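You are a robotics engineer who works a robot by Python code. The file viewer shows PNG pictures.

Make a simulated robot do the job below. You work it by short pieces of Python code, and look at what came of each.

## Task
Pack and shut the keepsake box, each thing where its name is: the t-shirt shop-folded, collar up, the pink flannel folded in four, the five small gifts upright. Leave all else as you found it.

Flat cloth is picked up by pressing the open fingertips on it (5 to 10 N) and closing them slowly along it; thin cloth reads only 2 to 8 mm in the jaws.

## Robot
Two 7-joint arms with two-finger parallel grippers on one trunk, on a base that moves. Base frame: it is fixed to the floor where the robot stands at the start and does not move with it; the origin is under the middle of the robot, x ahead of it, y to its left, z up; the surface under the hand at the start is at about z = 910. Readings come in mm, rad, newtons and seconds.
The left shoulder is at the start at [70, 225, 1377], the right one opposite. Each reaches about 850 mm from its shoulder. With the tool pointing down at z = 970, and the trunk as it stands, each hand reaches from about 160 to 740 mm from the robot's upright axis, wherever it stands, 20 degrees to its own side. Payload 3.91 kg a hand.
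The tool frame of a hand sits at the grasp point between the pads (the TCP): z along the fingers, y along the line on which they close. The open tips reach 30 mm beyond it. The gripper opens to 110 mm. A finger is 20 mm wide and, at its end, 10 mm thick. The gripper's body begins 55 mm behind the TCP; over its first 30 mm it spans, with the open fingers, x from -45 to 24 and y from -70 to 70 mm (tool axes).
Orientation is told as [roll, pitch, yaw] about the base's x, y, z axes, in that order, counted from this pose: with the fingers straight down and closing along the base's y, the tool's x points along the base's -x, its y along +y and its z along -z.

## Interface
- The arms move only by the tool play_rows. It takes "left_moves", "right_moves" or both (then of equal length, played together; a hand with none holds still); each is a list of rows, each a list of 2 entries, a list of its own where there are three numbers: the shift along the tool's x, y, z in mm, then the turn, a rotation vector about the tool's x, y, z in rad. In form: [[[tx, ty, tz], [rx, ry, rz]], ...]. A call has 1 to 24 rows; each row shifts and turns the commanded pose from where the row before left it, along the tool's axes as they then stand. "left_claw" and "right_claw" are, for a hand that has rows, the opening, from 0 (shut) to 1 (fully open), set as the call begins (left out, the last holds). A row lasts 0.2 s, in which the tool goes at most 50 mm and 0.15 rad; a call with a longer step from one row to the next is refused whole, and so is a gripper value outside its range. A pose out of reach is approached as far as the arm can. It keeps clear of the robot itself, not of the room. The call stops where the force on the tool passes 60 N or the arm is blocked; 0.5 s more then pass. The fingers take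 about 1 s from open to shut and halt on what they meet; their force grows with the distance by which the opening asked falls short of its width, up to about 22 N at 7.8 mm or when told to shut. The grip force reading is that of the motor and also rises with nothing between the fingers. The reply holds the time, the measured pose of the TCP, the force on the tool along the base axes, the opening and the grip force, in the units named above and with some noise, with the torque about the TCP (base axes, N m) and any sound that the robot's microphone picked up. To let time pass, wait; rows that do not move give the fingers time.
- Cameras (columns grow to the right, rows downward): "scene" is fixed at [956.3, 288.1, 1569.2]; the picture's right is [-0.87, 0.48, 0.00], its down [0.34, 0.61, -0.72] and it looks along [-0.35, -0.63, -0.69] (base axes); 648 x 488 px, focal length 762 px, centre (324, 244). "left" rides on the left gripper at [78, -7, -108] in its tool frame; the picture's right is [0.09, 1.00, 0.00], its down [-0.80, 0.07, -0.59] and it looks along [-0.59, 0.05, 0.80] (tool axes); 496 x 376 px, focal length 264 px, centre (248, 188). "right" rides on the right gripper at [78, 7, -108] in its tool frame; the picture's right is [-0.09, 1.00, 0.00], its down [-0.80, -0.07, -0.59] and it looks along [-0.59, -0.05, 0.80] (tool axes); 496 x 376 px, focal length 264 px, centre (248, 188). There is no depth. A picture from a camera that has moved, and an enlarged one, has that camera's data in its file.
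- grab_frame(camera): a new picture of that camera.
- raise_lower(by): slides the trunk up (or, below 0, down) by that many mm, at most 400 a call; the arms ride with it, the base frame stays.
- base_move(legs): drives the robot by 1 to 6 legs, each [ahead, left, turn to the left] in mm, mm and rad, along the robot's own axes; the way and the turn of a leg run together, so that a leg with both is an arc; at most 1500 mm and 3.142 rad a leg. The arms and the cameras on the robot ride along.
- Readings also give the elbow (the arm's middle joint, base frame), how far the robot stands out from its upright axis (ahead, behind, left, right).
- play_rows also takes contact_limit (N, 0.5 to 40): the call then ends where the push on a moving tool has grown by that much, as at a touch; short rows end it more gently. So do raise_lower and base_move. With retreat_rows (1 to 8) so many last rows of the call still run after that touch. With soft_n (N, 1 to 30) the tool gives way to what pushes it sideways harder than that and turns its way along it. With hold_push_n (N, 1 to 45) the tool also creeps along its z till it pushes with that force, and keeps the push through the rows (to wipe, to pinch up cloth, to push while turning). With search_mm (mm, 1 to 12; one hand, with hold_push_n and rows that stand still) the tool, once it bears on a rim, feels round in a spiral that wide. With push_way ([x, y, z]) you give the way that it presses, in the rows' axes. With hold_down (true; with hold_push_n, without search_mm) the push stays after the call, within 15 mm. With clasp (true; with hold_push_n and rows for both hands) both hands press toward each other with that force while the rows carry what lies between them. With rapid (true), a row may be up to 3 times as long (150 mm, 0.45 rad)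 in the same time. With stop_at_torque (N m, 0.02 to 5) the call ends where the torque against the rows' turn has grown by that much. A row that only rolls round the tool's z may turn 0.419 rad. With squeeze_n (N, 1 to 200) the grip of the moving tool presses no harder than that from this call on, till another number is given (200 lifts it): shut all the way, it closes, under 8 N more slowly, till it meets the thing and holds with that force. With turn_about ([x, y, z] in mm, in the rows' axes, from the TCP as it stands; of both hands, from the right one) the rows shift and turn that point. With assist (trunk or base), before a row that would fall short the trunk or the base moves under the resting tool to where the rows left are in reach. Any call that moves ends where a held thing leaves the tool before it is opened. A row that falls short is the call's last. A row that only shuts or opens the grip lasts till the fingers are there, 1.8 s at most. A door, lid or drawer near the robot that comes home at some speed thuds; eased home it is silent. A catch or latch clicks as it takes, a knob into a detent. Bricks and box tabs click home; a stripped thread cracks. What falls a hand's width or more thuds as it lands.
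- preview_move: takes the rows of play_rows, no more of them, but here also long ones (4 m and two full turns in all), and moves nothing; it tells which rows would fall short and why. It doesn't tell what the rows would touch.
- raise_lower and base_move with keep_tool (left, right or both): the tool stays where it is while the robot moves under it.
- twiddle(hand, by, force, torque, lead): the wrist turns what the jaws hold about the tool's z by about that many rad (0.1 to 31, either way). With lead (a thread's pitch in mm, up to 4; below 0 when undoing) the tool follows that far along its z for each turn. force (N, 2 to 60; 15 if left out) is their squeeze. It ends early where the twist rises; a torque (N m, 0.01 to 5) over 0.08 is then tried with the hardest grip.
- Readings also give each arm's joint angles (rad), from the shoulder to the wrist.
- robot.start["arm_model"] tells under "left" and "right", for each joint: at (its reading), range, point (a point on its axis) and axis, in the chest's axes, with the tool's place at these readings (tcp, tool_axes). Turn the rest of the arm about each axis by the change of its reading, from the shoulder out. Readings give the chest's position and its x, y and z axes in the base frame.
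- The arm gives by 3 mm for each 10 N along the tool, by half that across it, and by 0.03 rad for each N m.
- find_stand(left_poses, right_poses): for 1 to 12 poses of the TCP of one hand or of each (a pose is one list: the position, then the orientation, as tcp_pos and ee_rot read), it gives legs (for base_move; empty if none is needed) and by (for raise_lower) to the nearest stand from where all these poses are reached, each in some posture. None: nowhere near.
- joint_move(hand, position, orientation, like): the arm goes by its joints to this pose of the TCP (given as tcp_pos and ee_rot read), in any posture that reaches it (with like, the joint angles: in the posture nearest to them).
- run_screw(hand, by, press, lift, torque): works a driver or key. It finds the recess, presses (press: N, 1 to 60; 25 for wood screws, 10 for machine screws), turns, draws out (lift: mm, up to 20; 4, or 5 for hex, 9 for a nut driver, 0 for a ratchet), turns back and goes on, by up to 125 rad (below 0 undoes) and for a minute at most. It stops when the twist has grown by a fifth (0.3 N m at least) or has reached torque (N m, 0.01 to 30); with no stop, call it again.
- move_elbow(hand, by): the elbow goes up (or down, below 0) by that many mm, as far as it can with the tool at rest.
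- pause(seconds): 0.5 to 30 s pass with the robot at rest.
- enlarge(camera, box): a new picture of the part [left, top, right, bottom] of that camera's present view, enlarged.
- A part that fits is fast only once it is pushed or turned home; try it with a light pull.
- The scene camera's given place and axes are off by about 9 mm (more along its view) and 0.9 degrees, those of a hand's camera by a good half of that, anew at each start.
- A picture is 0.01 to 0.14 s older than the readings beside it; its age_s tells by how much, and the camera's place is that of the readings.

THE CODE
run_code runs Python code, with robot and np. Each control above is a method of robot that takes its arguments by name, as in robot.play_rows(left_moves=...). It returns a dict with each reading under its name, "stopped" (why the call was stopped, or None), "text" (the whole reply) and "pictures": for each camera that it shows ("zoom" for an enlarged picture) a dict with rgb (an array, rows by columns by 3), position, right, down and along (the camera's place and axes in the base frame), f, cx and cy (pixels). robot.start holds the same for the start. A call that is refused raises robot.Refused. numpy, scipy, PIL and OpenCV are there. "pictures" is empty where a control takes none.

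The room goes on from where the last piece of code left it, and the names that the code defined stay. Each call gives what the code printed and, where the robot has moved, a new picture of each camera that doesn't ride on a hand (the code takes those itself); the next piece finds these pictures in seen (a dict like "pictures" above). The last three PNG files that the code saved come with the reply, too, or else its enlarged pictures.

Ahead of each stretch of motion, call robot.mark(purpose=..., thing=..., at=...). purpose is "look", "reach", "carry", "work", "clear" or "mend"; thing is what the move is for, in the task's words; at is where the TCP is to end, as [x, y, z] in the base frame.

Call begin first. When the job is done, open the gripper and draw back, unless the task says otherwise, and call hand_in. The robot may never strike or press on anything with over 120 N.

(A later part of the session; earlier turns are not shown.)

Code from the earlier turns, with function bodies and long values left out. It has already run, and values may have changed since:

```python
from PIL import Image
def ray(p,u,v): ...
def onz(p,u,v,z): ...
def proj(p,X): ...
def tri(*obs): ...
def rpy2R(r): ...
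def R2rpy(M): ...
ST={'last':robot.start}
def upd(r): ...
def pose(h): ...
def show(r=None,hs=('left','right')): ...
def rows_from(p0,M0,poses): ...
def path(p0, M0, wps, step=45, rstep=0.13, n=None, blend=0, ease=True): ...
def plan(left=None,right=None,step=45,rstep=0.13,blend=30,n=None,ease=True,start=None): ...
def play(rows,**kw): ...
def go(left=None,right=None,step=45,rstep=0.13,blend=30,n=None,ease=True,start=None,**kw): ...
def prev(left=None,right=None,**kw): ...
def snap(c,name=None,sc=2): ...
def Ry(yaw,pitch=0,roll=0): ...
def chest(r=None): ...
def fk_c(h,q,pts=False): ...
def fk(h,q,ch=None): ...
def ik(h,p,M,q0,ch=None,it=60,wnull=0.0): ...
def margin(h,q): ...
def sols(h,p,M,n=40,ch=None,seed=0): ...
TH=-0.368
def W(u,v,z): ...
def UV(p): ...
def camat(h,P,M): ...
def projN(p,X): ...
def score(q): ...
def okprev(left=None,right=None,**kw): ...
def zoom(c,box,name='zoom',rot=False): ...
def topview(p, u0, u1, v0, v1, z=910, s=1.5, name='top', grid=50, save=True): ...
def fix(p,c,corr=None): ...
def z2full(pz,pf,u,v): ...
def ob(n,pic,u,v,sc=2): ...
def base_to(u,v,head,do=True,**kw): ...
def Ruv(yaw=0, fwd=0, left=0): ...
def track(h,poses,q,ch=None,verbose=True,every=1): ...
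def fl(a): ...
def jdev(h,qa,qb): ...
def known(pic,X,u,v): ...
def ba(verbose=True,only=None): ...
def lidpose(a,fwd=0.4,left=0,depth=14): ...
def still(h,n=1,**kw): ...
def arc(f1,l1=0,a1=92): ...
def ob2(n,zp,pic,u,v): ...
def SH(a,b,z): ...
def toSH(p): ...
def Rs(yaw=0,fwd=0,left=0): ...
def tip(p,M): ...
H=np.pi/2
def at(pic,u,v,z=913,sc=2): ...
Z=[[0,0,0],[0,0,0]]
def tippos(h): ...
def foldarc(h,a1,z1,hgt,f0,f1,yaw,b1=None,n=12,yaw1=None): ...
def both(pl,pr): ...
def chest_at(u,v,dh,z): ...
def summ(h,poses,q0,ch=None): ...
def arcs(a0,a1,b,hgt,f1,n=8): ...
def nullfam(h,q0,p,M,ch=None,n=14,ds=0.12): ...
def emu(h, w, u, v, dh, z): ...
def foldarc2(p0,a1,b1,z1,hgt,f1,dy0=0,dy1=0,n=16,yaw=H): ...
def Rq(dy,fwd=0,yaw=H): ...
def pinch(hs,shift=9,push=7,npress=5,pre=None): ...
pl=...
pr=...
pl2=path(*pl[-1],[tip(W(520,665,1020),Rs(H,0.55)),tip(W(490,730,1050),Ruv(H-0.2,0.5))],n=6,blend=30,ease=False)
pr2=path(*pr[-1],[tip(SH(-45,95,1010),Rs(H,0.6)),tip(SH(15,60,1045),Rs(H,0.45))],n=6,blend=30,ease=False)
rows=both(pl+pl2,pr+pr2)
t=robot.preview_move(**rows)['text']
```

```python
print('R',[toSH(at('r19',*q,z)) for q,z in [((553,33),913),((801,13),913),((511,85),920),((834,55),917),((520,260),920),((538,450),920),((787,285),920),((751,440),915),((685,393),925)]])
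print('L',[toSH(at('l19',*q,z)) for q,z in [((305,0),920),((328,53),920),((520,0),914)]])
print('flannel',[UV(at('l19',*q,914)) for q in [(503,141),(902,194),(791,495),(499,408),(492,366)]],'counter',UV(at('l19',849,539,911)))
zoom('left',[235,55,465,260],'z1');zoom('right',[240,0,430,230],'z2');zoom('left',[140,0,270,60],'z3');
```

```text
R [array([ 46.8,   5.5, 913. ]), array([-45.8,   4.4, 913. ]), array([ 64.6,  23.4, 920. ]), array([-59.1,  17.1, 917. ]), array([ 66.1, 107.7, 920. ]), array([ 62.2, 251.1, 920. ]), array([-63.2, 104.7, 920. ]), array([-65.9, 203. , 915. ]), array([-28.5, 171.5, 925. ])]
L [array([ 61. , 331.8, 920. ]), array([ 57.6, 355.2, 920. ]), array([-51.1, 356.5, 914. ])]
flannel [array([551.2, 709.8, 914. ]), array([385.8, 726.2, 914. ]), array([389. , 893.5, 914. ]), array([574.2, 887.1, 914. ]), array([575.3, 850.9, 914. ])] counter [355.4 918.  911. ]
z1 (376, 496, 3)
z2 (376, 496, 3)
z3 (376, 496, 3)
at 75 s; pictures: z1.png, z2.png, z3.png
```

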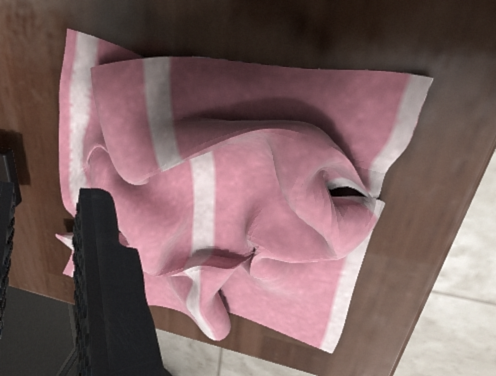

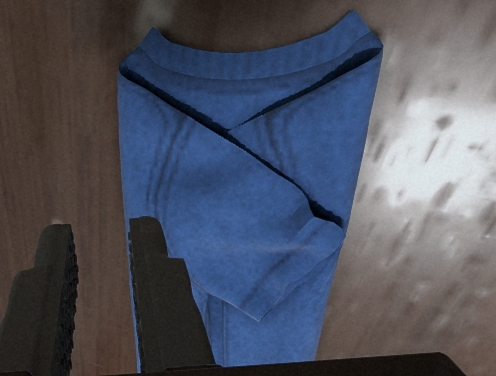

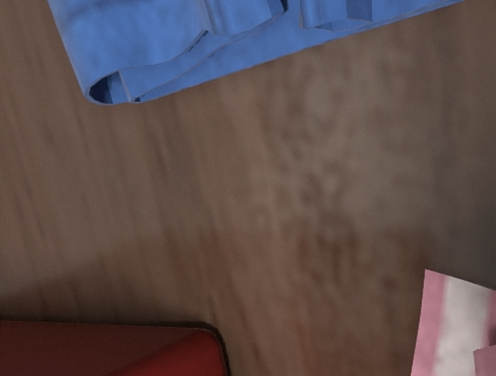

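```python
PI=np.pi
def seqB(y0):
    s=[tip(SH(-7,335,990),Rs(y0,0.1,-0.1)),tip(SH(-7,340,913),Rs(y0,0,-0.1)),tip(SH(-7,300,960),Rs(y0,0,0.1)),tip(SH(-5,170,990),Rs(y0,0,0.4)),tip(SH(-4,40,938),Rs(y0,0,0.7)),
       tip(SH(-4,30,1010),Rs(y0,0,0.5)),tip(SH(-2,170,990),Rs(y0,0,-0.1)),tip(SH(-2,172,913),Rs(y0,0,-0.1)),tip(SH(-2,110,1050),Rs(y0,0,0)),tip(W(630,330,1155),Rs(y0,0.1)),
       tip(W(625,220,1160),Ruv(y0-PI/3,0.12)),tip(W(620,110,1160),Ruv(y0-2*PI/3,0.12)),tip(W(620,5,1150),Ruv(y0-PI+0.01,0.15)),tip(W(620,30,1080),Ruv(y0-PI,0.05,-0.1)),tip(W(620,165,935),Ruv(y0-PI,0,-0.4))]
    return s
def prevseq(h,seq,st=None,pre=[]):
    w=pre+seq
    if st: w=emu(h,w,*st)
    return robot.preview_move(**{h+'_moves':rows_from(*pose(h),w)})['text']
for st in [(86,540,0.35,1440),(86,580,0.35,1440),(86,560,0.45,1440)]:
    for y0 in (PI,0):
        pre=[tip(SH(0,250,1100),Rs(H+(0.8 if y0 else -0.8),0.3))]
        print(st,round(y0,1),prevseq('right',seqB(y0),st,pre))
```

```text
(86, 540, 0.35, 1440) 3.1 right hand would fall short: row 5, 6, 7, 8, 11, 12, 13, 14 (row 5: the arm would meet the robot's body; short by 118.0 mm and 0.244 rad; another posture of the arm reaches the last pose; with assist the robot looks for a place from which the rows are in reach)
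(86, 540, 0.35, 1440) 0 right hand would fall short: row 1, 2, 3, 4, 5, 7, 8, 9, 10, 11, 12, 13, 14, 15, 16 (row 1: the arm would meet the robot's body; short by 25.0 mm and 0.209 rad; another posture of the arm reaches the last pose; with assist the robot looks for a place from which the rows are in reach)
(86, 580, 0.35, 1440) 3.1 right hand would fall short: row 5, 6, 7, 8, 11, 12, 13, 14 (row 5: the arm would meet the robot's body; short by 118.0 mm and 0.244 rad; another posture of the arm reaches the last pose; with assist the robot looks for a place from which the rows are in reach)
(86, 580, 0.35, 1440) 0 right hand would fall short: row 1, 2, 3, 4, 5, 7, 8, 9, 10, 11, 12, 13, 14, 15, 16 (row 1: the arm would meet the robot's body; short by 16.0 mm and 0.14 rad; another posture of the arm reaches the last pose; with assist the robot looks for a place from which the rows are in reach)
(86, 560, 0.45, 1440) 3.1 right hand would fall short: row 5, 6, 7, 8, 11, 12, 13, 14 (row 5: the arm would meet the robot's body; short by 106.0 mm and 0.209 rad; another posture of the arm reaches the last pose; with assist the robot looks for a place from which the rows are in reach)
(86, 560, 0.45, 1440) 0 right hand would fall short: row 1, 2, 3, 4, 5, 7, 8, 9, 10, 11, 12, 13, 14, 15, 16 (row 1: the arm would meet the robot's body; short by 29.0 mm and 0.279 rad; another posture of the arm reaches the last pose; with assist the robot looks for a place from which the rows are in reach)
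at 75 s; pictures: scene
```

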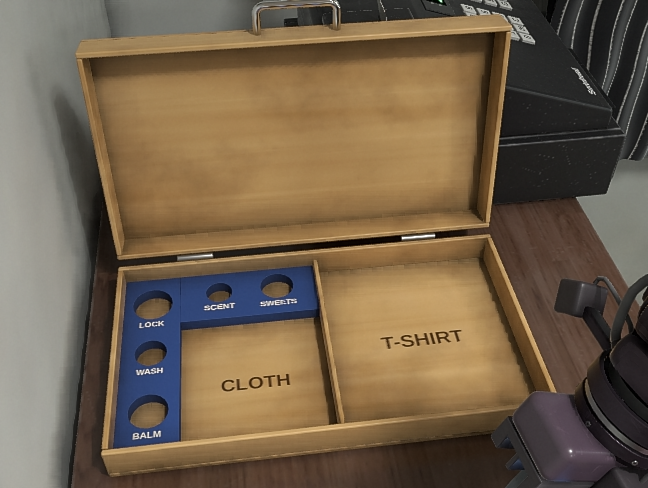

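```python
def dense(seq,step=40,rstep=0.15): return [seq[0]]+path(*seq[0],seq[1:],step,rstep,blend=0,ease=False)
def seqC(y0,sg):
    s=seqB(y0)[:10]
    return s+[tip(W(625,220,1160),Ruv(y0+sg*PI/3,0.05)),tip(W(620,110,1160),Ruv(y0+sg*2*PI/3,0.05)),tip(W(620,5,1150),Ruv(y0+sg*(PI-0.01),0.05)),tip(W(620,30,1080),Ruv(y0+PI,0.0,-0.1)),tip(W(620,165,935),Ruv(y0+PI,0,-0.4))]
import time
t0=time.time()
for st in [(86,490,0.18,1284),(86,490,0.18,1200),(86,520,0.35,1284),(86,520,0.35,1200)]:
    ch=chest_at(*st)
    for y0,sg in ((0,1),(PI,-1),(PI,1)):
        ds=dense(seqC(y0,sg))
        for q in [q for q in sols('right',*ds[0],25,ch) if q[2]<-1.0 and q[0]>1][:3]:
            o=track('right',ds,q,ch,verbose=False);Q=np.array([x[0] for x in o]);E=np.array([x[1] for x in o])
            print(st,round(y0,1),sg,q.round(2).tolist(),'err',E.max().round(),E.argmax(),len(E),'marg',np.array([margin('right',x) for x in Q]).min(0).round(2).tolist())
print(time.time()-t0)
```

```text
(86, 490, 0.18, 1284) 0 1 [2.13, -0.33, -2.43, 1.33, -0.76, 0.66, -2.97] err 569.0 48 54 marg [0.03, 0.03, 0.03, 0.03, 0.03, 0.03, 0.03]
(86, 490, 0.18, 1284) 3.1 -1 [1.74, -0.14, -1.86, 1.11, -1.44, 0.17, -0.28] err 68.0 47 56 marg [0.35, 0.17, 0.03, 0.8, 0.03, 1.43, 0.5]
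(86, 490, 0.18, 1284) 3.1 1 [1.74, -0.14, -1.86, 1.11, -1.44, 0.17, -0.28] err 315.0 46 54 marg [0.29, 0.17, 0.03, 0.35, 0.03, 1.44, 0.03]
(86, 490, 0.18, 1200) 0 1 [2.33, -0.31, -2.4, 1.36, -0.75, 0.84, -2.97] err 848.0 53 54 marg [0.03, 0.03, 0.03, 0.03, 0.03, 0.03, 0.03]
(86, 490, 0.18, 1200) 3.1 -1 [1.99, -0.16, -1.92, 1.15, -1.44, 0.43, -0.26] err 131.0 48 56 marg [0.24, 0.18, 0.03, 0.78, 0.03, 1.22, 0.54]
(86, 490, 0.18, 1200) 3.1 1 [1.99, -0.16, -1.92, 1.15, -1.44, 0.43, -0.26] err 334.0 46 54 marg [0.07, 0.18, 0.03, 0.3, 0.03, 1.22, 0.03]
(86, 520, 0.35, 1284) 0 1 [2.16, 0.01, -2.41, 1.61, -0.86, 0.49, -2.97] err 748.0 46 54 marg [0.1, 0.03, 0.03, 0.03, 0.03, 1.48, 0.03]
(86, 520, 0.35, 1284) 3.1 -1 [1.77, 0.23, -1.86, 1.48, -1.43, 0.11, -0.12] err 165.0 46 56 marg [0.24, 0.57, 0.03, 0.63, 0.03, 1.4, 0.61]
(86, 520, 0.35, 1284) 3.1 1 [1.77, 0.23, -1.86, 1.48, -1.43, 0.11, -0.12] err 373.0 46 54 marg [0.24, 0.58, 0.03, 0.48, 0.03, 1.4, 0.03]
(86, 520, 0.35, 1200) 0 1 [2.38, 0.01, -2.41, 1.64, -0.85, 0.68, -2.97] err 866.0 48 54 marg [0.03, 0.03, 0.03, 0.03, 0.03, 0.03, 0.03]
(86, 520, 0.35, 1200) 3.1 -1 [2.02, 0.21, -1.93, 1.51, -1.44, 0.35, -0.11] err 212.0 45 56 marg [0.14, 0.57, 0.03, 0.62, 0.03, 1.35, 0.67]
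(86, 520, 0.35, 1200) 3.1 1 [2.02, 0.21, -1.93, 1.51, -1.44, 0.35, -0.11] err 404.0 46 54 marg [0.03, 0.58, 0.03, 0.03, 0.03, 1.35, 0.03]
10.801558494567871
at 75 s; pictures: none, as the robot has not moved
```

```python
def seqD(l=0.25,fc=0.35,ff=0.15):
    y0=PI
    return [tip(SH(0,250,1100),Rs(H+0.8,0.3)),tip(SH(-7,335,990),Rs(y0,0.1,-0.1)),tip(SH(-7,340,913),Rs(y0,0,-0.1)),tip(SH(-7,300,960),Rs(y0,0,0.0)),tip(SH(-5,170,990),Rs(y0,ff,l/2)),tip(SH(-4,40,938),Rs(y0,ff/2,l)),
       tip(SH(-4,30,1000),Rs(y0,ff,l/2)),tip(SH(-2,170,990),Rs(y0,0.05,-0.1)),tip(SH(-2,172,913),Rs(y0,0,-0.1)),tip(SH(-2,110,1050),Rs(y0,fc/2,-0.1)),tip(W(630,330,1155),Rs(y0,fc,-0.2)),
       tip(W(625,220,1160),Ruv(y0-PI/3,fc,-0.2)),tip(W(620,110,1160),Ruv(y0-2*PI/3,fc,-0.2)),tip(W(620,5,1150),Ruv(0.01,fc*0.7,-0.2)),tip(W(620,20,1090),Ruv(0,0.05,-0.2)),tip(W(620,165,935),Ruv(0,0,-0.4))]
for st in [(86,540,0.35,1440),(86,580,0.35,1440),(86,560,0.25,1440),(86,600,0.2,1440),(86,520,0.5,1440)]:
    print(st,prevseq('right',seqD(),st)[:150])
ch=chest_at(86,580,0.35,1440)
q,_=ik('right',*seqD()[0],ST['last']['right_joint angles'],ch,it=200)
track('right',dense(seqD()),q,ch,every=4);
```

```text
(86, 540, 0.35, 1440) right hand would fall short: row 6, 7 (row 6: the arm would meet the robot's body; short by 132.0 mm and 0.14 rad; another posture of the arm reaches 
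(86, 580, 0.35, 1440) right hand would fall short: row 5, 6, 7 (row 5: the arm would meet the robot's body; short by 11.0 mm and 0.017 rad; another posture of the arm reach
(86, 560, 0.25, 1440) right hand would fall short: row 6, 7 (row 6: the arm would meet the robot's body; short by 130.0 mm and 0.14 rad; another posture of the arm reaches 
(86, 600, 0.2, 1440) right hand would fall short: row 6, 7 (row 6: the arm would meet the robot's body; short by 144.0 mm and 0.157 rad; another posture of the arm reaches
(86, 520, 0.5, 1440) right hand would fall short: row 6, 7 (row 6: the arm would meet the robot's body; short by 142.0 mm and 0.157 rad; another posture of the arm reaches
[ 592.4  554.3 1128.7] [0.06, -0.14, 0.08, 2.06, -0.65, -1.87, -1.64] m 0.14 e 0.0 el [ 248.8  441.8 1145.2]
[ 583.5  618.  1049. ] [0.15, -0.1, -0.07, 1.71, -0.8, -1.83, -1.86] m 0.17 e 0.0 el [ 277.9  444.6 1149.4]
[584.5 630.8 960.5] [0.26, -0.04, -0.12, 1.35, -0.86, -1.66, -1.94] m 0.34 e 0.0 el [ 311.4  439.  1156.4]
[ 600.7  487.8 1015.8] [0.13, -0.26, 0.56, 1.76, -1.09, -1.73, -2.39] m 0.14 e 0.2 el [ 255.3  472.5 1152.7]
[622.5 339.8 967.3] [0.36, -0.12, 1.12, 1.45, -1.09, -1.74, -2.87] m 0.13 e 0.1 el [ 326.9  447.5 1163.1]
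[ 612.3  428.1 1023.1] [0.19, -0.19, 0.63, 1.73, -1.15, -1.84, -2.42] m 0.16 e 0.1 el [ 278.8  457.  1152.1]
[609.4 467.6 971.9] [0.14, 0.01, 0.31, 1.53, -1.16, -1.71, -2.08] m 0.3 e 0.0 el [ 287.7  403.1 1146.7]
[ 613.9  392.3 1111.6] [0.26, -0.28, 0.74, 2.0, -1.2, -1.98, -2.57] m 0.03 e 0.1 el [ 286.5  488.7 1162.7]
[ 618.1  310.5 1183.7] [0.32, -0.2, 0.86, 2.16, -0.96, -1.96, -2.74] m 0.05 e 0.0 el [ 311.2  471.1 1163.6]
[ 615.9  254.6 1186.3] [0.31, -0.11, 0.94, 2.14, -0.8, -1.93, -2.35] m 0.08 e 0.0 el [ 318.9  442.  1159.3]
[ 613.3  195.4 1187.6] [0.31, -0.0, 1.02, 2.07, -0.62, -1.9, -1.99] m 0.11 e 0.0 el [ 328.7  410.6 1158.8]
[ 610.5  132.4 1187.6] [0.31, 0.12, 1.1, 1.97, -0.43, -1.86, -1.64] m 0.15 e 0.0 el [ 338.6  376.2 1162.4]
[ 611.    71.4 1183.8] [0.27, 0.28, 1.11, 1.82, -0.21, -1.82, -1.24] m 0.18 e 0.0 el [ 341.   328.  1170.4]
[ 612.7   11.1 1178.6] [0.26, 0.45, 1.09, 1.6, 0.01, -1.8, -0.85] m 0.2 e 0.0 el [ 348.7  280.  1190. ]
[ 619.2   93.6 1049. ] [0.01, 0.37, 0.72, 1.54, 0.13, -1.67, -0.52] m 0.34 e 0.1 el [ 286.3  283.2 1166.9]
[620.  176.7 962.6] [-0.09, 0.38, 0.35, 1.47, 0.26, -1.53, -0.25] m 0.48 e 0.1 el [ 263.4  279.  1164.6]
at 75 s; pictures: scene
```

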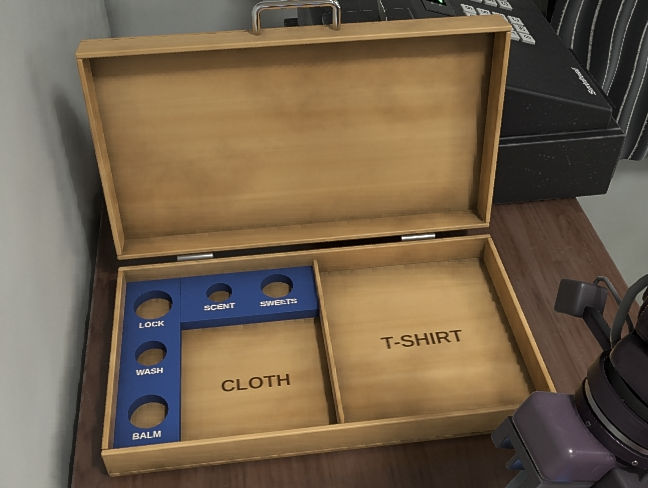

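```python
for st in [(86,540,0.3,1440),(86,560,0.3,1440),(86,520,0.35,1440)]:
  for l in (0.0,0.1):
    print(st,l,prevseq('right',seqD(l),st)[:150])
```

```text
(86, 540, 0.3, 1440) 0.0 every row is in reach
(86, 540, 0.3, 1440) 0.1 every row is in reach
(86, 560, 0.3, 1440) 0.0 every row is in reach
(86, 560, 0.3, 1440) 0.1 every row is in reach
(86, 520, 0.35, 1440) 0.0 every row is in reach
(86, 520, 0.35, 1440) 0.1 every row is in reach
at 75 s; pictures: scene
```

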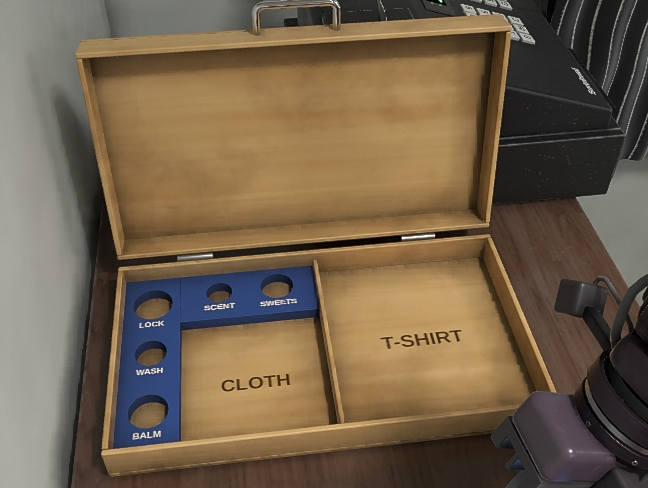

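```python
w=[tip(SH(-2,270,1080),Rs(H+0.9,0.25,-0.05)),tip(SH(-7,338,975),Rs(PI,0.0,-0.1))]
robot.mark(purpose='reach',thing='the t-shirt (hem)',at=fl(w[-1][0]))
upd(robot.raise_lower(by=156))
r=base_to(86,550,TH+0.3)
if not r['stopped'] and okprev(right=w):
    go(right=w,right_claw=0.33);show()
    snap('right','r20');snap('left','l20')
```

```text
leg [14.239623561802297, 60.60984587777368, 0.122]
base uv [ 82.1 552.9   0. ] 0.301
every row is in reach
t 83.0 stopped: None base [275.3, 486.0, -0.069] trunk [-935.0, 5.0]
  left [713.0, 624.7, 1231.6] [-0.494, -0.093, 1.152] F [0.2, 0.8, -1.0] gap 18.2 gf 0.0 q [0.091, 0.323, -0.377, 2.436, 0.574, -1.951, 1.161] el [411.0, 789.0, 1156.0]
  right [774.8, 389.5, 1004.9] [0.099, -0.004, 2.904] F [-0.3, -0.1, 0.7] gap 36.2 gf 0.1 q [0.337, -0.148, -0.218, 1.344, -0.726, -1.803, -1.998] el [450.0, 296.0, 1167.0]
at 83 s; pictures: scene, r20.png, l20.png
```

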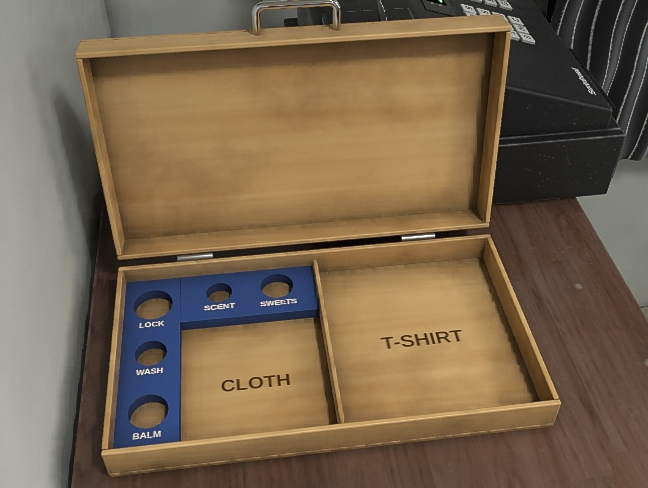

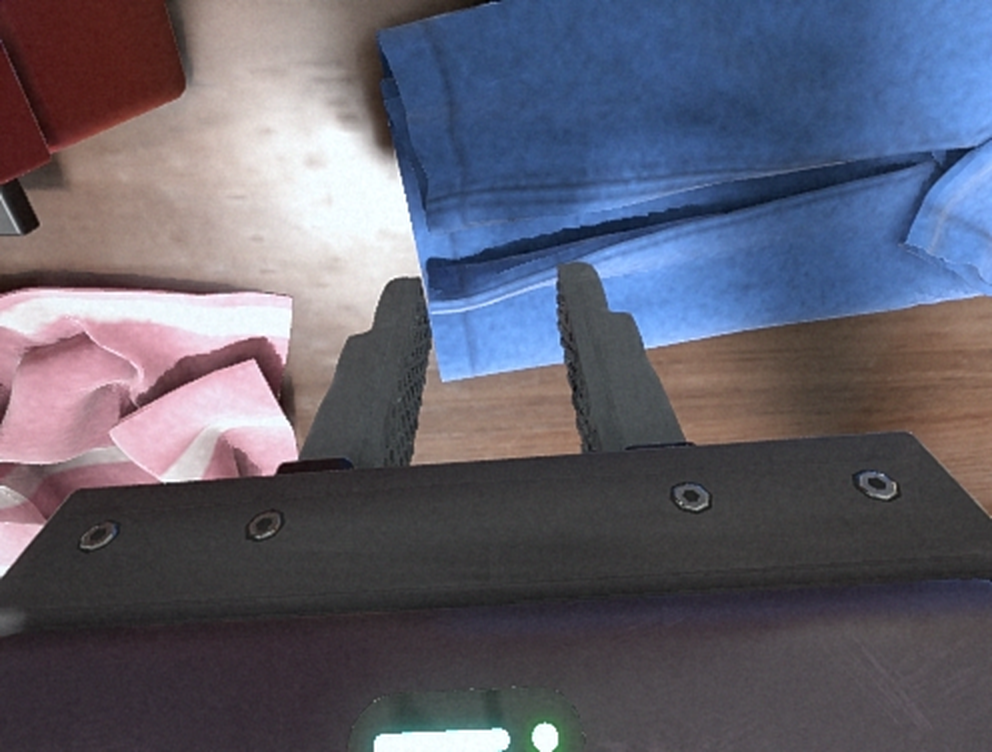

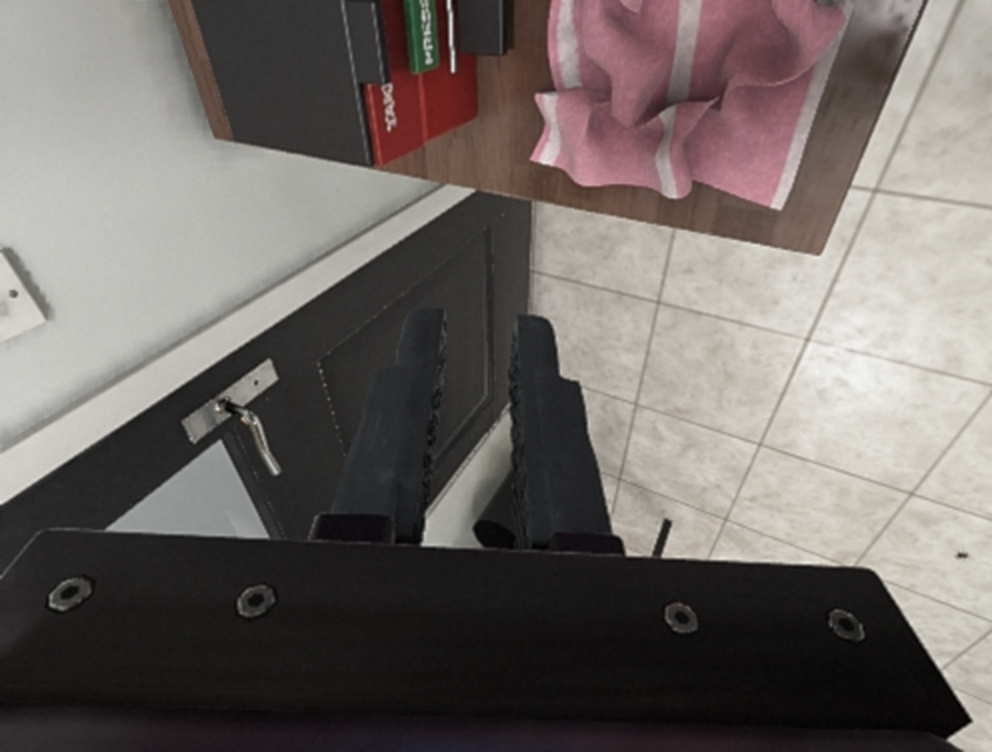

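```python
print([toSH(at('r20',*q,z)) for q,z in [((379,33),922),((384,90),914),((400,170),913),((427,229),920),((428,262),920),((443,381),914),((560,215),920),((560,248),918)]])
zoom('right',[170,0,330,200],'z1');zoom('left',[250,0,440,115],'z2');
```

```text
[array([ 58.7, 358.4, 922. ]), array([ 43. , 360.8, 914. ]), array([ 17.6, 360.6, 913. ]), array([ -2.2, 354.3, 920. ]), array([-15., 356., 920.]), array([-76. , 359.1, 914. ]), array([ -3. , 305.1, 920. ]), array([-16.8, 304.9, 918. ])]
z1 (376, 496, 3)
z2 (376, 496, 3)
at 83 s; pictures: z1.png, z2.png
```

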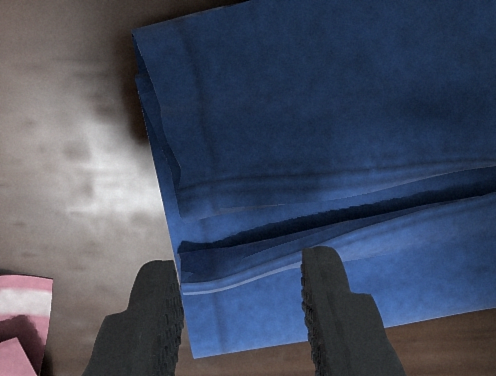

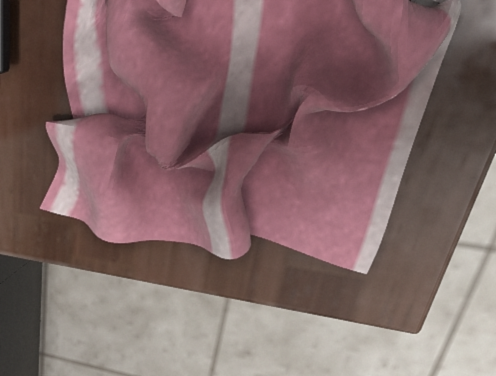

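```python
def plow(h,sign,push=7,step=12,npress=5):
    r=upd(robot.play_rows(**{h+'_moves':[Z]*npress},hold_push_n=push));show(hs=[h]);print(toSH(tippos(h)))
    g=r[h+'_finger_gap'];n=int(round(g/step));gs=np.linspace(g,0,n+1)
    for i in range(n):
        d=(gs[i]-max(gs[i+1],5))/2*sign
        r=upd(robot.play_rows(**{h+'_moves':[[[0,d*0.2,0],[0,0,0]],[[0,d*0.5,0],[0,0,0]],[[0,d*0.3,0],[0,0,0]]]+([Z] if i==n-1 else []),h+'_claw':float(gs[i+1]/110)},hold_push_n=push));show(hs=[h])
    print(toSH(tippos(h)));return r
w=[tip(SH(-8.5,344,923),Rs(PI,0.0,-0.1))]
robot.mark(purpose='reach',thing='the t-shirt (hem)',at=fl(w[0][0]-[0,0,9]))
go(right=w,step=25)
robot.mark(purpose='work',thing='the t-shirt (pinch the hem)',at=fl(SH(-8.5,328,944)))
plow('right',+1)
snap('right','r21');zoom('right',[170,60,330,230],'z1');
```

```text
t 86.2 stopped: None base [275.3, 486.0, -0.069] trunk [-935.0, 5.0]
  right [775.4, 398.3, 945.3] [0.096, 0.005, 2.903] F [0.4, 0.6, 1.3] gap 36.2 gf 0.1 q [0.377, -0.065, -0.363, 1.168, -0.681, -1.588, -1.925] el [460.0, 273.1, 1169.0]
[ -8.6 344.1 915.4]
t 87.2 stopped: None base [275.3, 486.0, -0.067] trunk [-935.0, 5.0]
  right [774.0, 392.5, 943.7] [0.096, 0.005, 2.903] F [1.7, 3.3, 1.3] gap 24.2 gf 0.1 q [0.37, -0.056, -0.354, 1.176, -0.689, -1.587, -1.929] el [458.0, 270.0, 1168.0]
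t 88.2 stopped: None base [275.3, 486.0, -0.067] trunk [-935.0, 5.0]
  right [773.1, 386.7, 942.7] [0.096, 0.005, 2.903] F [1.5, 1.1, 3.0] gap 12.2 gf 0.2 q [0.363, -0.047, -0.344, 1.185, -0.698, -1.583, -1.932] el [456.0, 268.0, 1167.0]
t 89.8 stopped: None base [275.3, 486.0, -0.067] trunk [-935.0, 5.0]
  right [772.3, 383.3, 942.6] [0.094, 0.009, 2.897] F [1.5, 1.9, 7.1] gap 3.5 gf 22.1 q [0.356, -0.042, -0.339, 1.194, -0.702, -1.581, -1.932] el [455.0, 266.0, 1166.0]
[ -8.  328.9 912.7]
z1 (376, 496, 3)
at 90 s; pictures: scene, r21.png, z1.png
```

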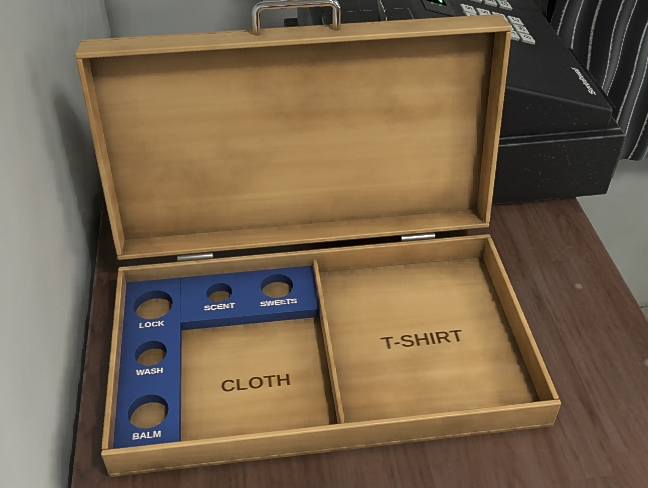

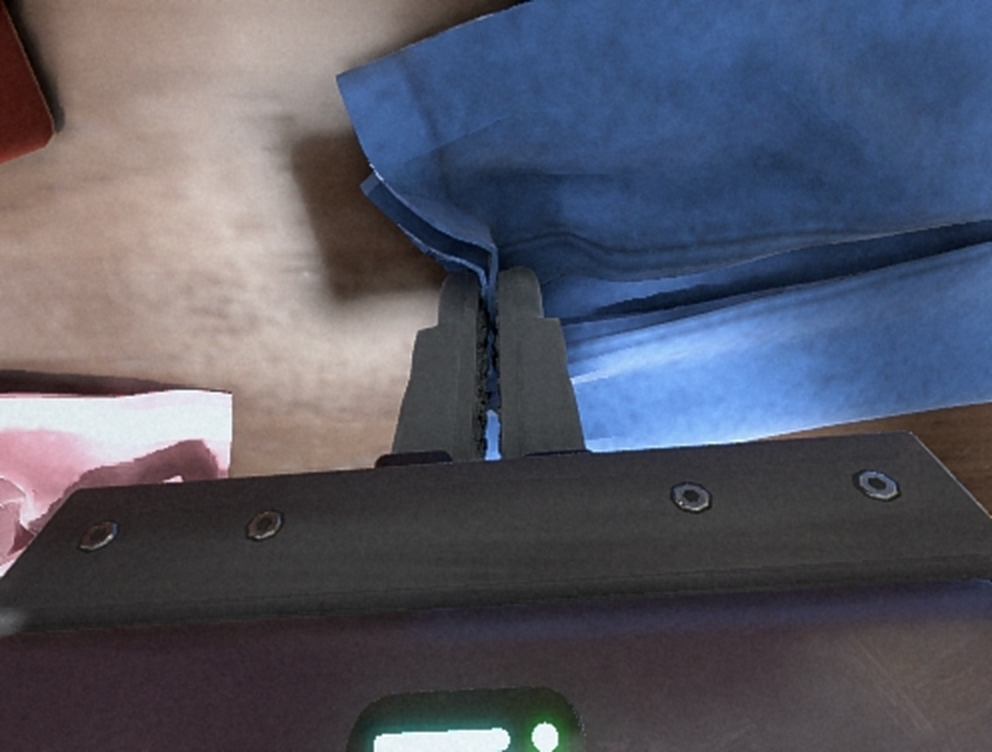

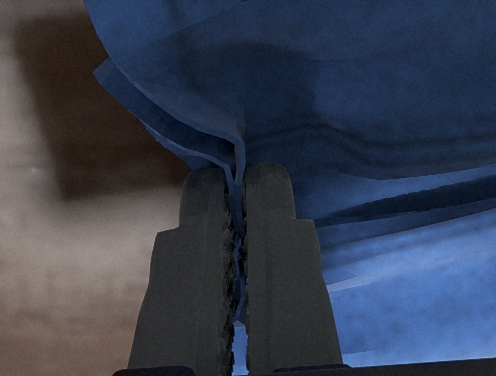

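```python
a0,b0,z0=toSH(tippos('right'));pr=[]
for t in np.linspace(0,1,21)[1:]:
    s=(1-np.cos(np.pi*t))/2*0.55+0.45*t
    pr.append(tip(SH(a0+(-1-a0)*s,b0+(54-b0)*s,z0+(938-z0)*t+85*np.sin(np.pi*t)**0.9),Rs(PI,0.1*np.sin(np.pi*t),-0.1+0.2*t*t)))
rows=both(None,pr);t=robot.preview_move(**rows)['text'];print(t)
if 'short' not in t:
    robot.mark(purpose='work',thing='the t-shirt (fold the hem up to the shoulders)',at=fl(pr[-1][0]))
    r=play(rows);show(hs=['right']);print(toSH(tippos('right')))
    snap('right','r22')
```

```text
every row is in reach
t 94.3 stopped: None base [275.3, 486.0, -0.069] trunk [-935.0, 5.0]
  right [712.1, 107.2, 965.1] [-0.094, -0.005, 2.899] F [0.0, 1.6, -0.9] gap 3.5 gf 21.9 q [0.23, -0.072, 0.667, 1.47, -0.951, -1.71, -2.656] el [416.0, 259.0, 1152.0]
[ -1.   52.  935.2]
at 94 s; pictures: scene, r22.png
```

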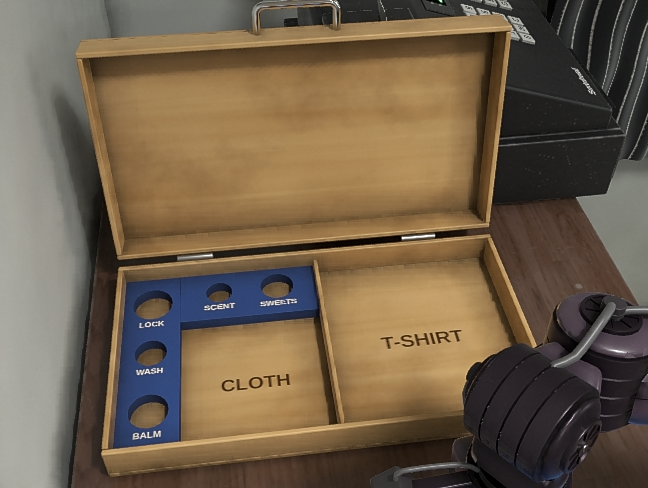

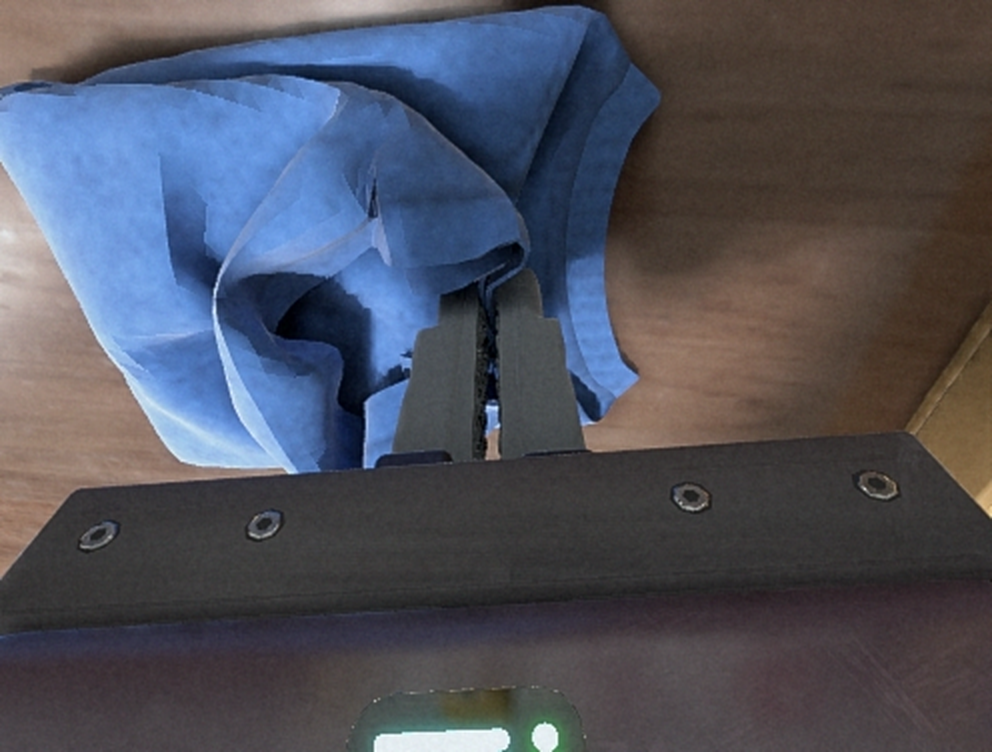

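```python
zoom('right',[60,0,300,240],'z1');zoom('right',[90,100,230,240],'z2');zoom('right',[130,30,280,160],'z3')
for n in ('z1','z2','z3'):
    im=Image.open(n+'.png');im=im.resize((992,752),Image.LANCZOS);a=np.array(im).astype(float);a=255*(a/255)**0.7;Image.fromarray(a.astype(np.uint8)).save(n+'.png')
print([toSH(at('r22',*q,z)) for q,z in [((0,110),922),((110,350),922),((180,460),920),((660,97),913),((638,377),913),((218,290),950),((335,100),940),((290,470),940)]])
```

```text
z1 (376, 496, 3)
z2 (376, 496, 3)
z3 (376, 496, 3)
[array([ 58.6, 184.1, 922. ]), array([-20.3, 197.1, 922. ]), array([-79.6, 199.5, 920. ]), array([ 46.4,   7. , 913. ]), array([-44.3,   6.5, 913. ]), array([ 15.8, 123.3, 950. ]), array([ 56.3,  82.6, 940. ]), array([-64.1, 134.9, 940. ])]
at 94 s; pictures: z1.png, z2.png, z3.png
```

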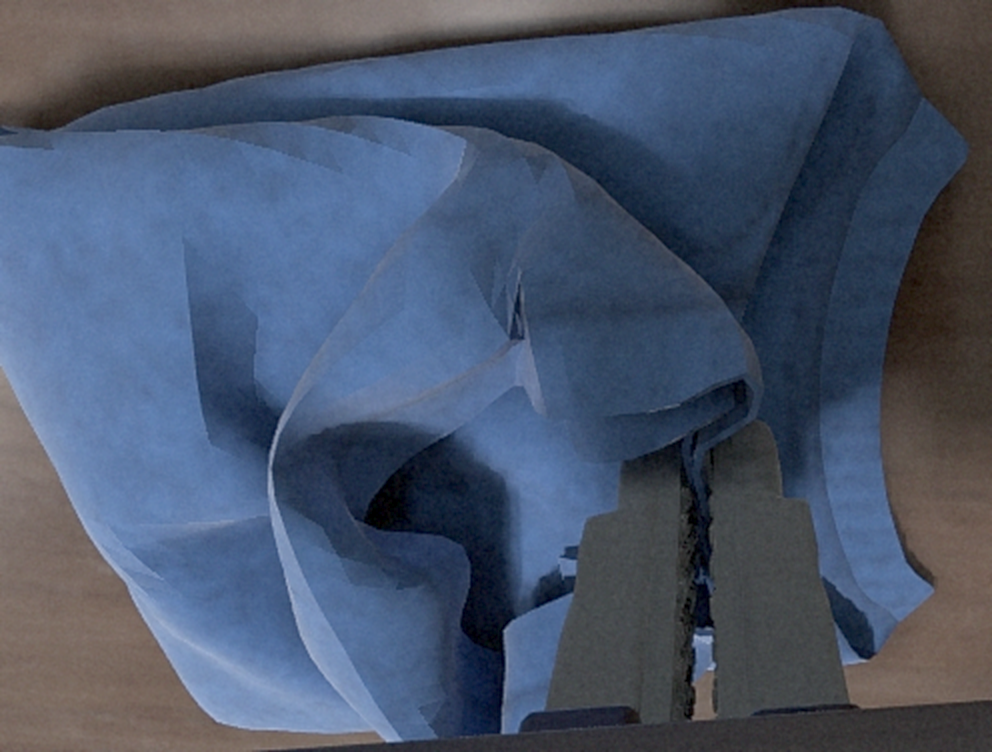

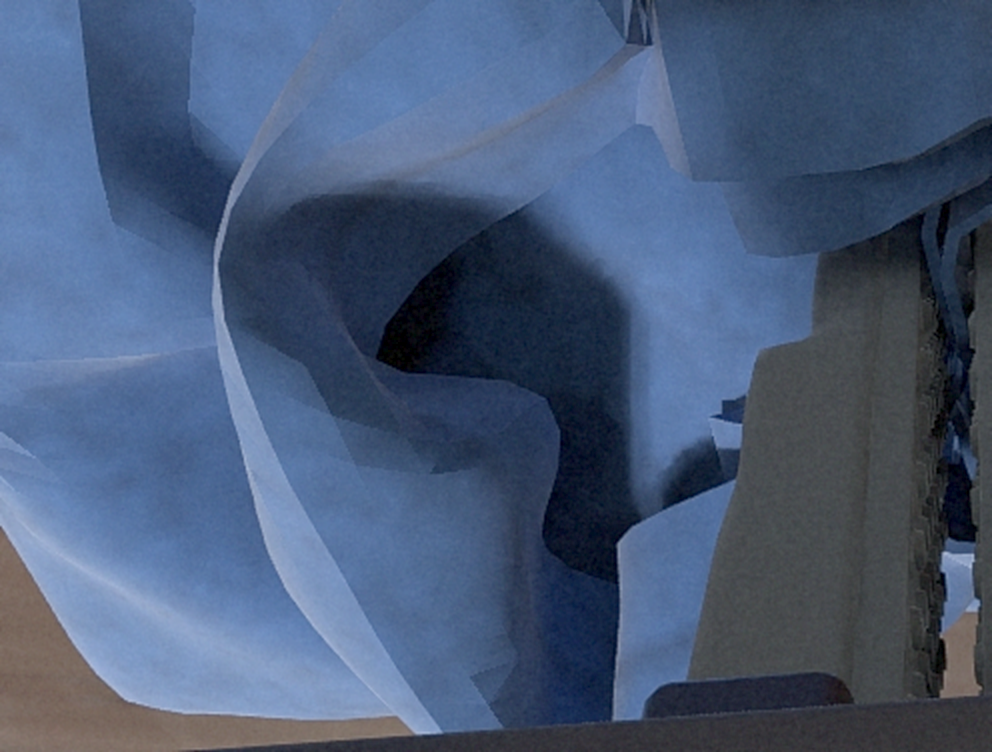

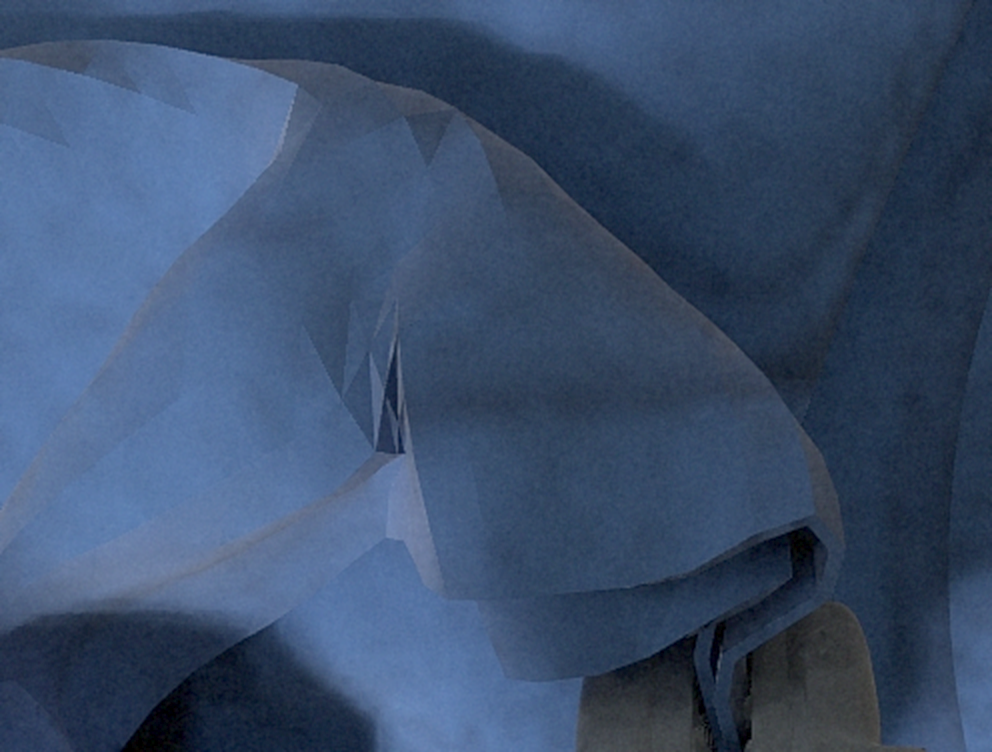

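```python
pr=[tip(SH(-1,b,z),Rs(PI,f,l)) for b,z,f,l in [(51,935,0,.1),(48,935,0,.1),(42,935,0,.1),(33,935,0,.08),(22,938,0,.05),(14,955,0.02,0),(18,985,0.04,-.03),(40,1015,0.06,-.05),(75,1030,.06,-.05),(100,1032,.06,-.05),(110,1032,.06,-.05)]]
rows=both(None,pr);t=robot.preview_move(**rows)['text'];print(t)
if 'short' not in t:
    robot.mark(purpose='clear',thing='the t-shirt (hem)',at=fl(pr[-1][0]))
    r=play(rows,right_claw=0.3);show(hs=['right']);print(toSH(tippos('right')))
    snap('right','r23')
def bright(n,g=0.7):
    im=Image.open(n+'.png');im=im.resize((992,int(992*im.size[1]/im.size[0])),Image.LANCZOS);a=np.array(im).astype(float);a=255*(a/255)**g;Image.fromarray(a.astype(np.uint8)).save(n+'.png')
zoom('right',[130,10,370,190],'z1');bright('z1')
```

```text
every row is in reach
t 97.2 stopped: None base [275.3, 486.0, -0.069] trunk [-935.0, 5.0]
  right [725.1, 168.8, 1061.9] [0.054, 0.061, 2.908] F [1.4, -0.9, -0.7] gap 32.5 gf 0.0 q [0.185, -0.173, 0.414, 1.803, -0.822, -1.941, -2.588] el [407.0, 294.0, 1151.0]
[  -1.1  110.5 1032. ]
z1 (376, 496, 3)
at 97 s; pictures: scene, r23.png, z1.png
```

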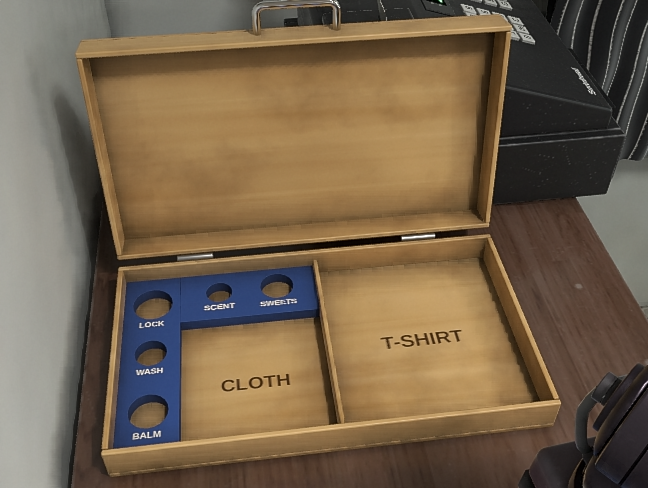

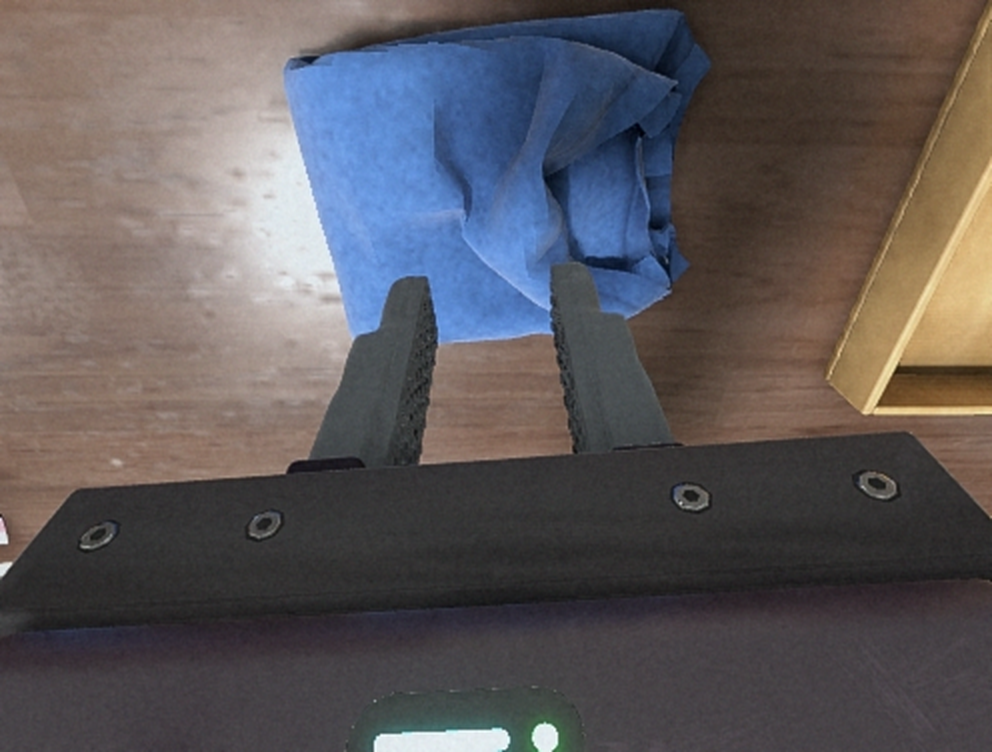

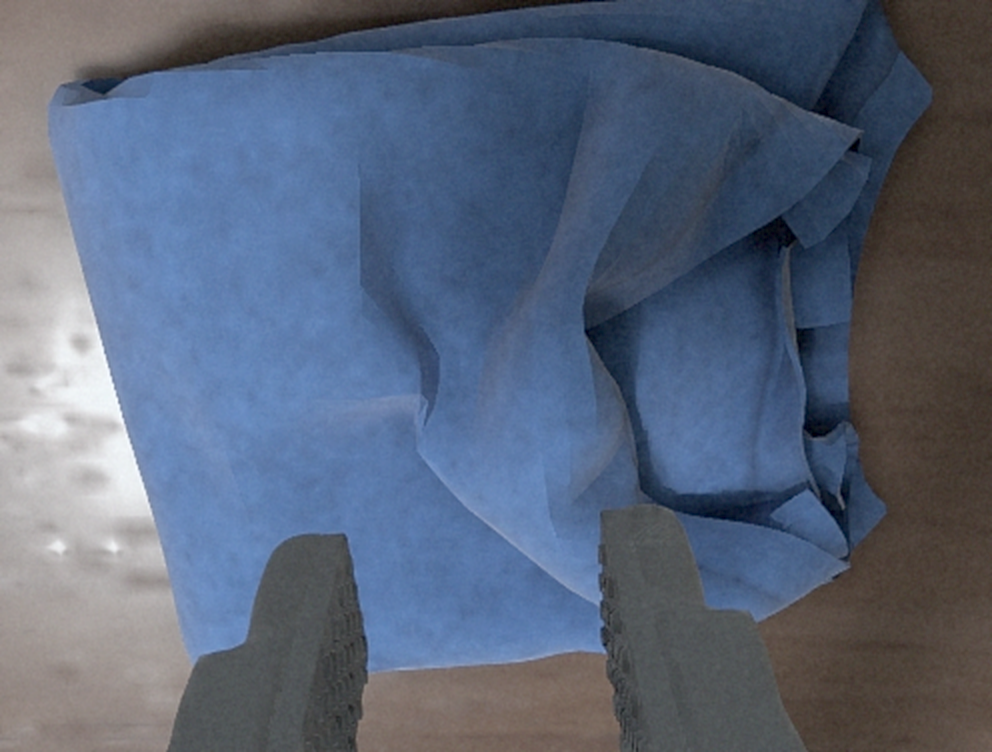

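```python
print([toSH(at('r23',*q,z)) for q,z in [((285,68),921),((315,200),921),((350,330),921),((440,343),918),((550,334),918),((710,66),913),((690,265),913),((550,175),935),((675,82),930),((670,290),930),((500,38),930)]])
print('box',[UV(at('r23',*q,z)) for q,z in [((867,414),950),((828,383),912)]])
def carryB(p0,cu=621):
    a,b,z=p0
    return [tip(SH(a,b-8,z+35),Rs(PI,0.02,-0.15)),tip(SH(a,b-50,1030),Rs(PI,0.12,-0.1)),tip(SH(a,b-95,1110),Rs(PI,0.22,-0.12)),tip(W(628,345,1165),Rs(PI-0.15,0.33,-0.18)),
       tip(W(625,230,1172),Ruv(PI*0.66,0.35,-0.2)),tip(W(cu,120,1172),Ruv(PI/3,0.33,-0.2)),tip(W(cu,15,1160),Ruv(0.01,0.2,-0.2))]
w=[tip(SH(-4,185,922),Rs(PI,0,-0.18))]+carryB((-4,172,915))+[tip(W(621,15,1110),Ruv(0,0.03,-0.2)),tip(W(621,170,935),Ruv(0,0,-0.4))]
print(prevseq('right',w))
```

```text
[array([ 60.8, 184.6, 921. ]), array([  8.8, 186.7, 921. ]), array([-58.4, 186.7, 921. ]), array([-73.1, 141.5, 918. ]), array([-74.5,  81.4, 918. ]), array([ 45.3,   7.9, 913. ]), array([-44.8,   6.3, 913. ]), array([ 12.3,  81. , 935. ]), array([ 42.3,  28.4, 930. ]), array([-49.8,  21.9, 930. ]), array([ 63.4,  98. , 930. ])]
box [array([518.7, 205.5, 950. ]), array([513.9, 202.9, 912. ])]
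every row is in reach
at 97 s; pictures: scene
```

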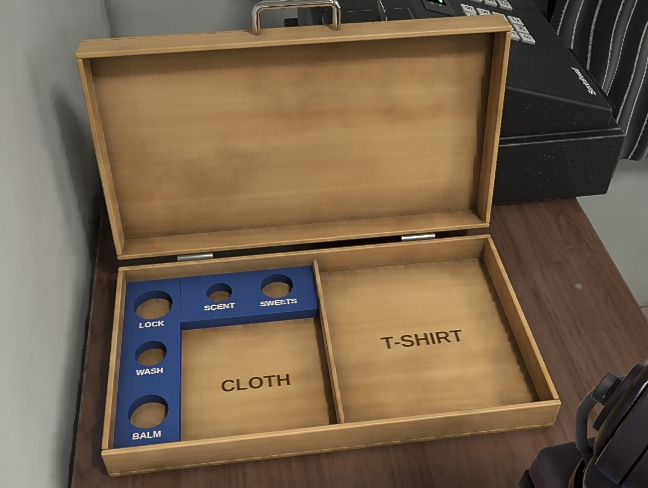

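```python
w=[tip(SH(-4,172,985),Rs(PI,0.0,-0.15)),tip(SH(-4,175,924),Rs(PI,0.0,-0.15))]
if okprev(right=w):
    robot.mark(purpose='reach',thing='the folded t-shirt',at=fl(w[-1][0]-[0,0,7]))
    go(right=w,step=28,blend=20);show(hs=['right'])
    snap('right','r24')
    robot.mark(purpose='work',thing='the folded t-shirt (pinch the fold)',at=fl(SH(-4,163,945)))
    plow('right',+1,step=11,npress=6)
    snap('right','r25');zoom('right',[170,60,330,230],'z1');
```

```text
every row is in reach
t 98.7 stopped: None base [275.3, 486.0, -0.069] trunk [-935.0, 5.0]
  right [739.6, 233.7, 953.9] [0.143, -0.003, 2.901] F [-0.2, 1.1, 1.8] gap 32.5 gf 0.1 q [0.173, 0.063, -0.007, 1.452, -0.78, -1.682, -2.194] el [401.0, 232.0, 1148.0]
t 100.3 stopped: None base [275.3, 486.0, -0.069] trunk [-935.0, 5.0]
  right [739.4, 233.8, 947.5] [0.141, -0.002, 2.903] F [1.6, 1.0, 4.0] gap 32.5 gf 0.3 q [0.175, 0.077, -0.021, 1.435, -0.775, -1.656, -2.185] el [401.0, 228.0, 1149.0]
[ -4.6 174.5 917.8]
t 101.4 stopped: None base [275.3, 486.0, -0.067] trunk [-935.0, 5.0]
  right [738.5, 228.7, 948.0] [0.143, -0.002, 2.901] F [2.0, 2.3, 4.0] gap 21.8 gf 0.3 q [0.171, 0.079, -0.007, 1.438, -0.782, -1.658, -2.192] el [400.0, 227.0, 1149.0]
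t 102.3 stopped: None base [275.3, 486.0, -0.067] trunk [-935.0, 5.0]
  right [737.4, 223.4, 947.9] [0.145, -0.003, 2.901] F [0.9, 3.6, 3.7] gap 11.0 gf 2.9 q [0.169, 0.084, 0.003, 1.438, -0.787, -1.658, -2.197] el [400.0, 225.0, 1149.0]
t 103.7 stopped: None base [275.3, 486.0, -0.067] trunk [-935.0, 5.0]
  right [736.4, 221.0, 947.7] [0.145, -0.002, 2.903] F [0.4, 3.8, 5.4] gap 6.0 gf 21.6 q [0.166, 0.086, 0.009, 1.442, -0.792, -1.656, -2.201] el [399.0, 225.0, 1148.0]
[ -4.5 161.2 918. ]
z1 (376, 496, 3)
at 104 s; pictures: scene, r24.png, r25.png, z1.png
```

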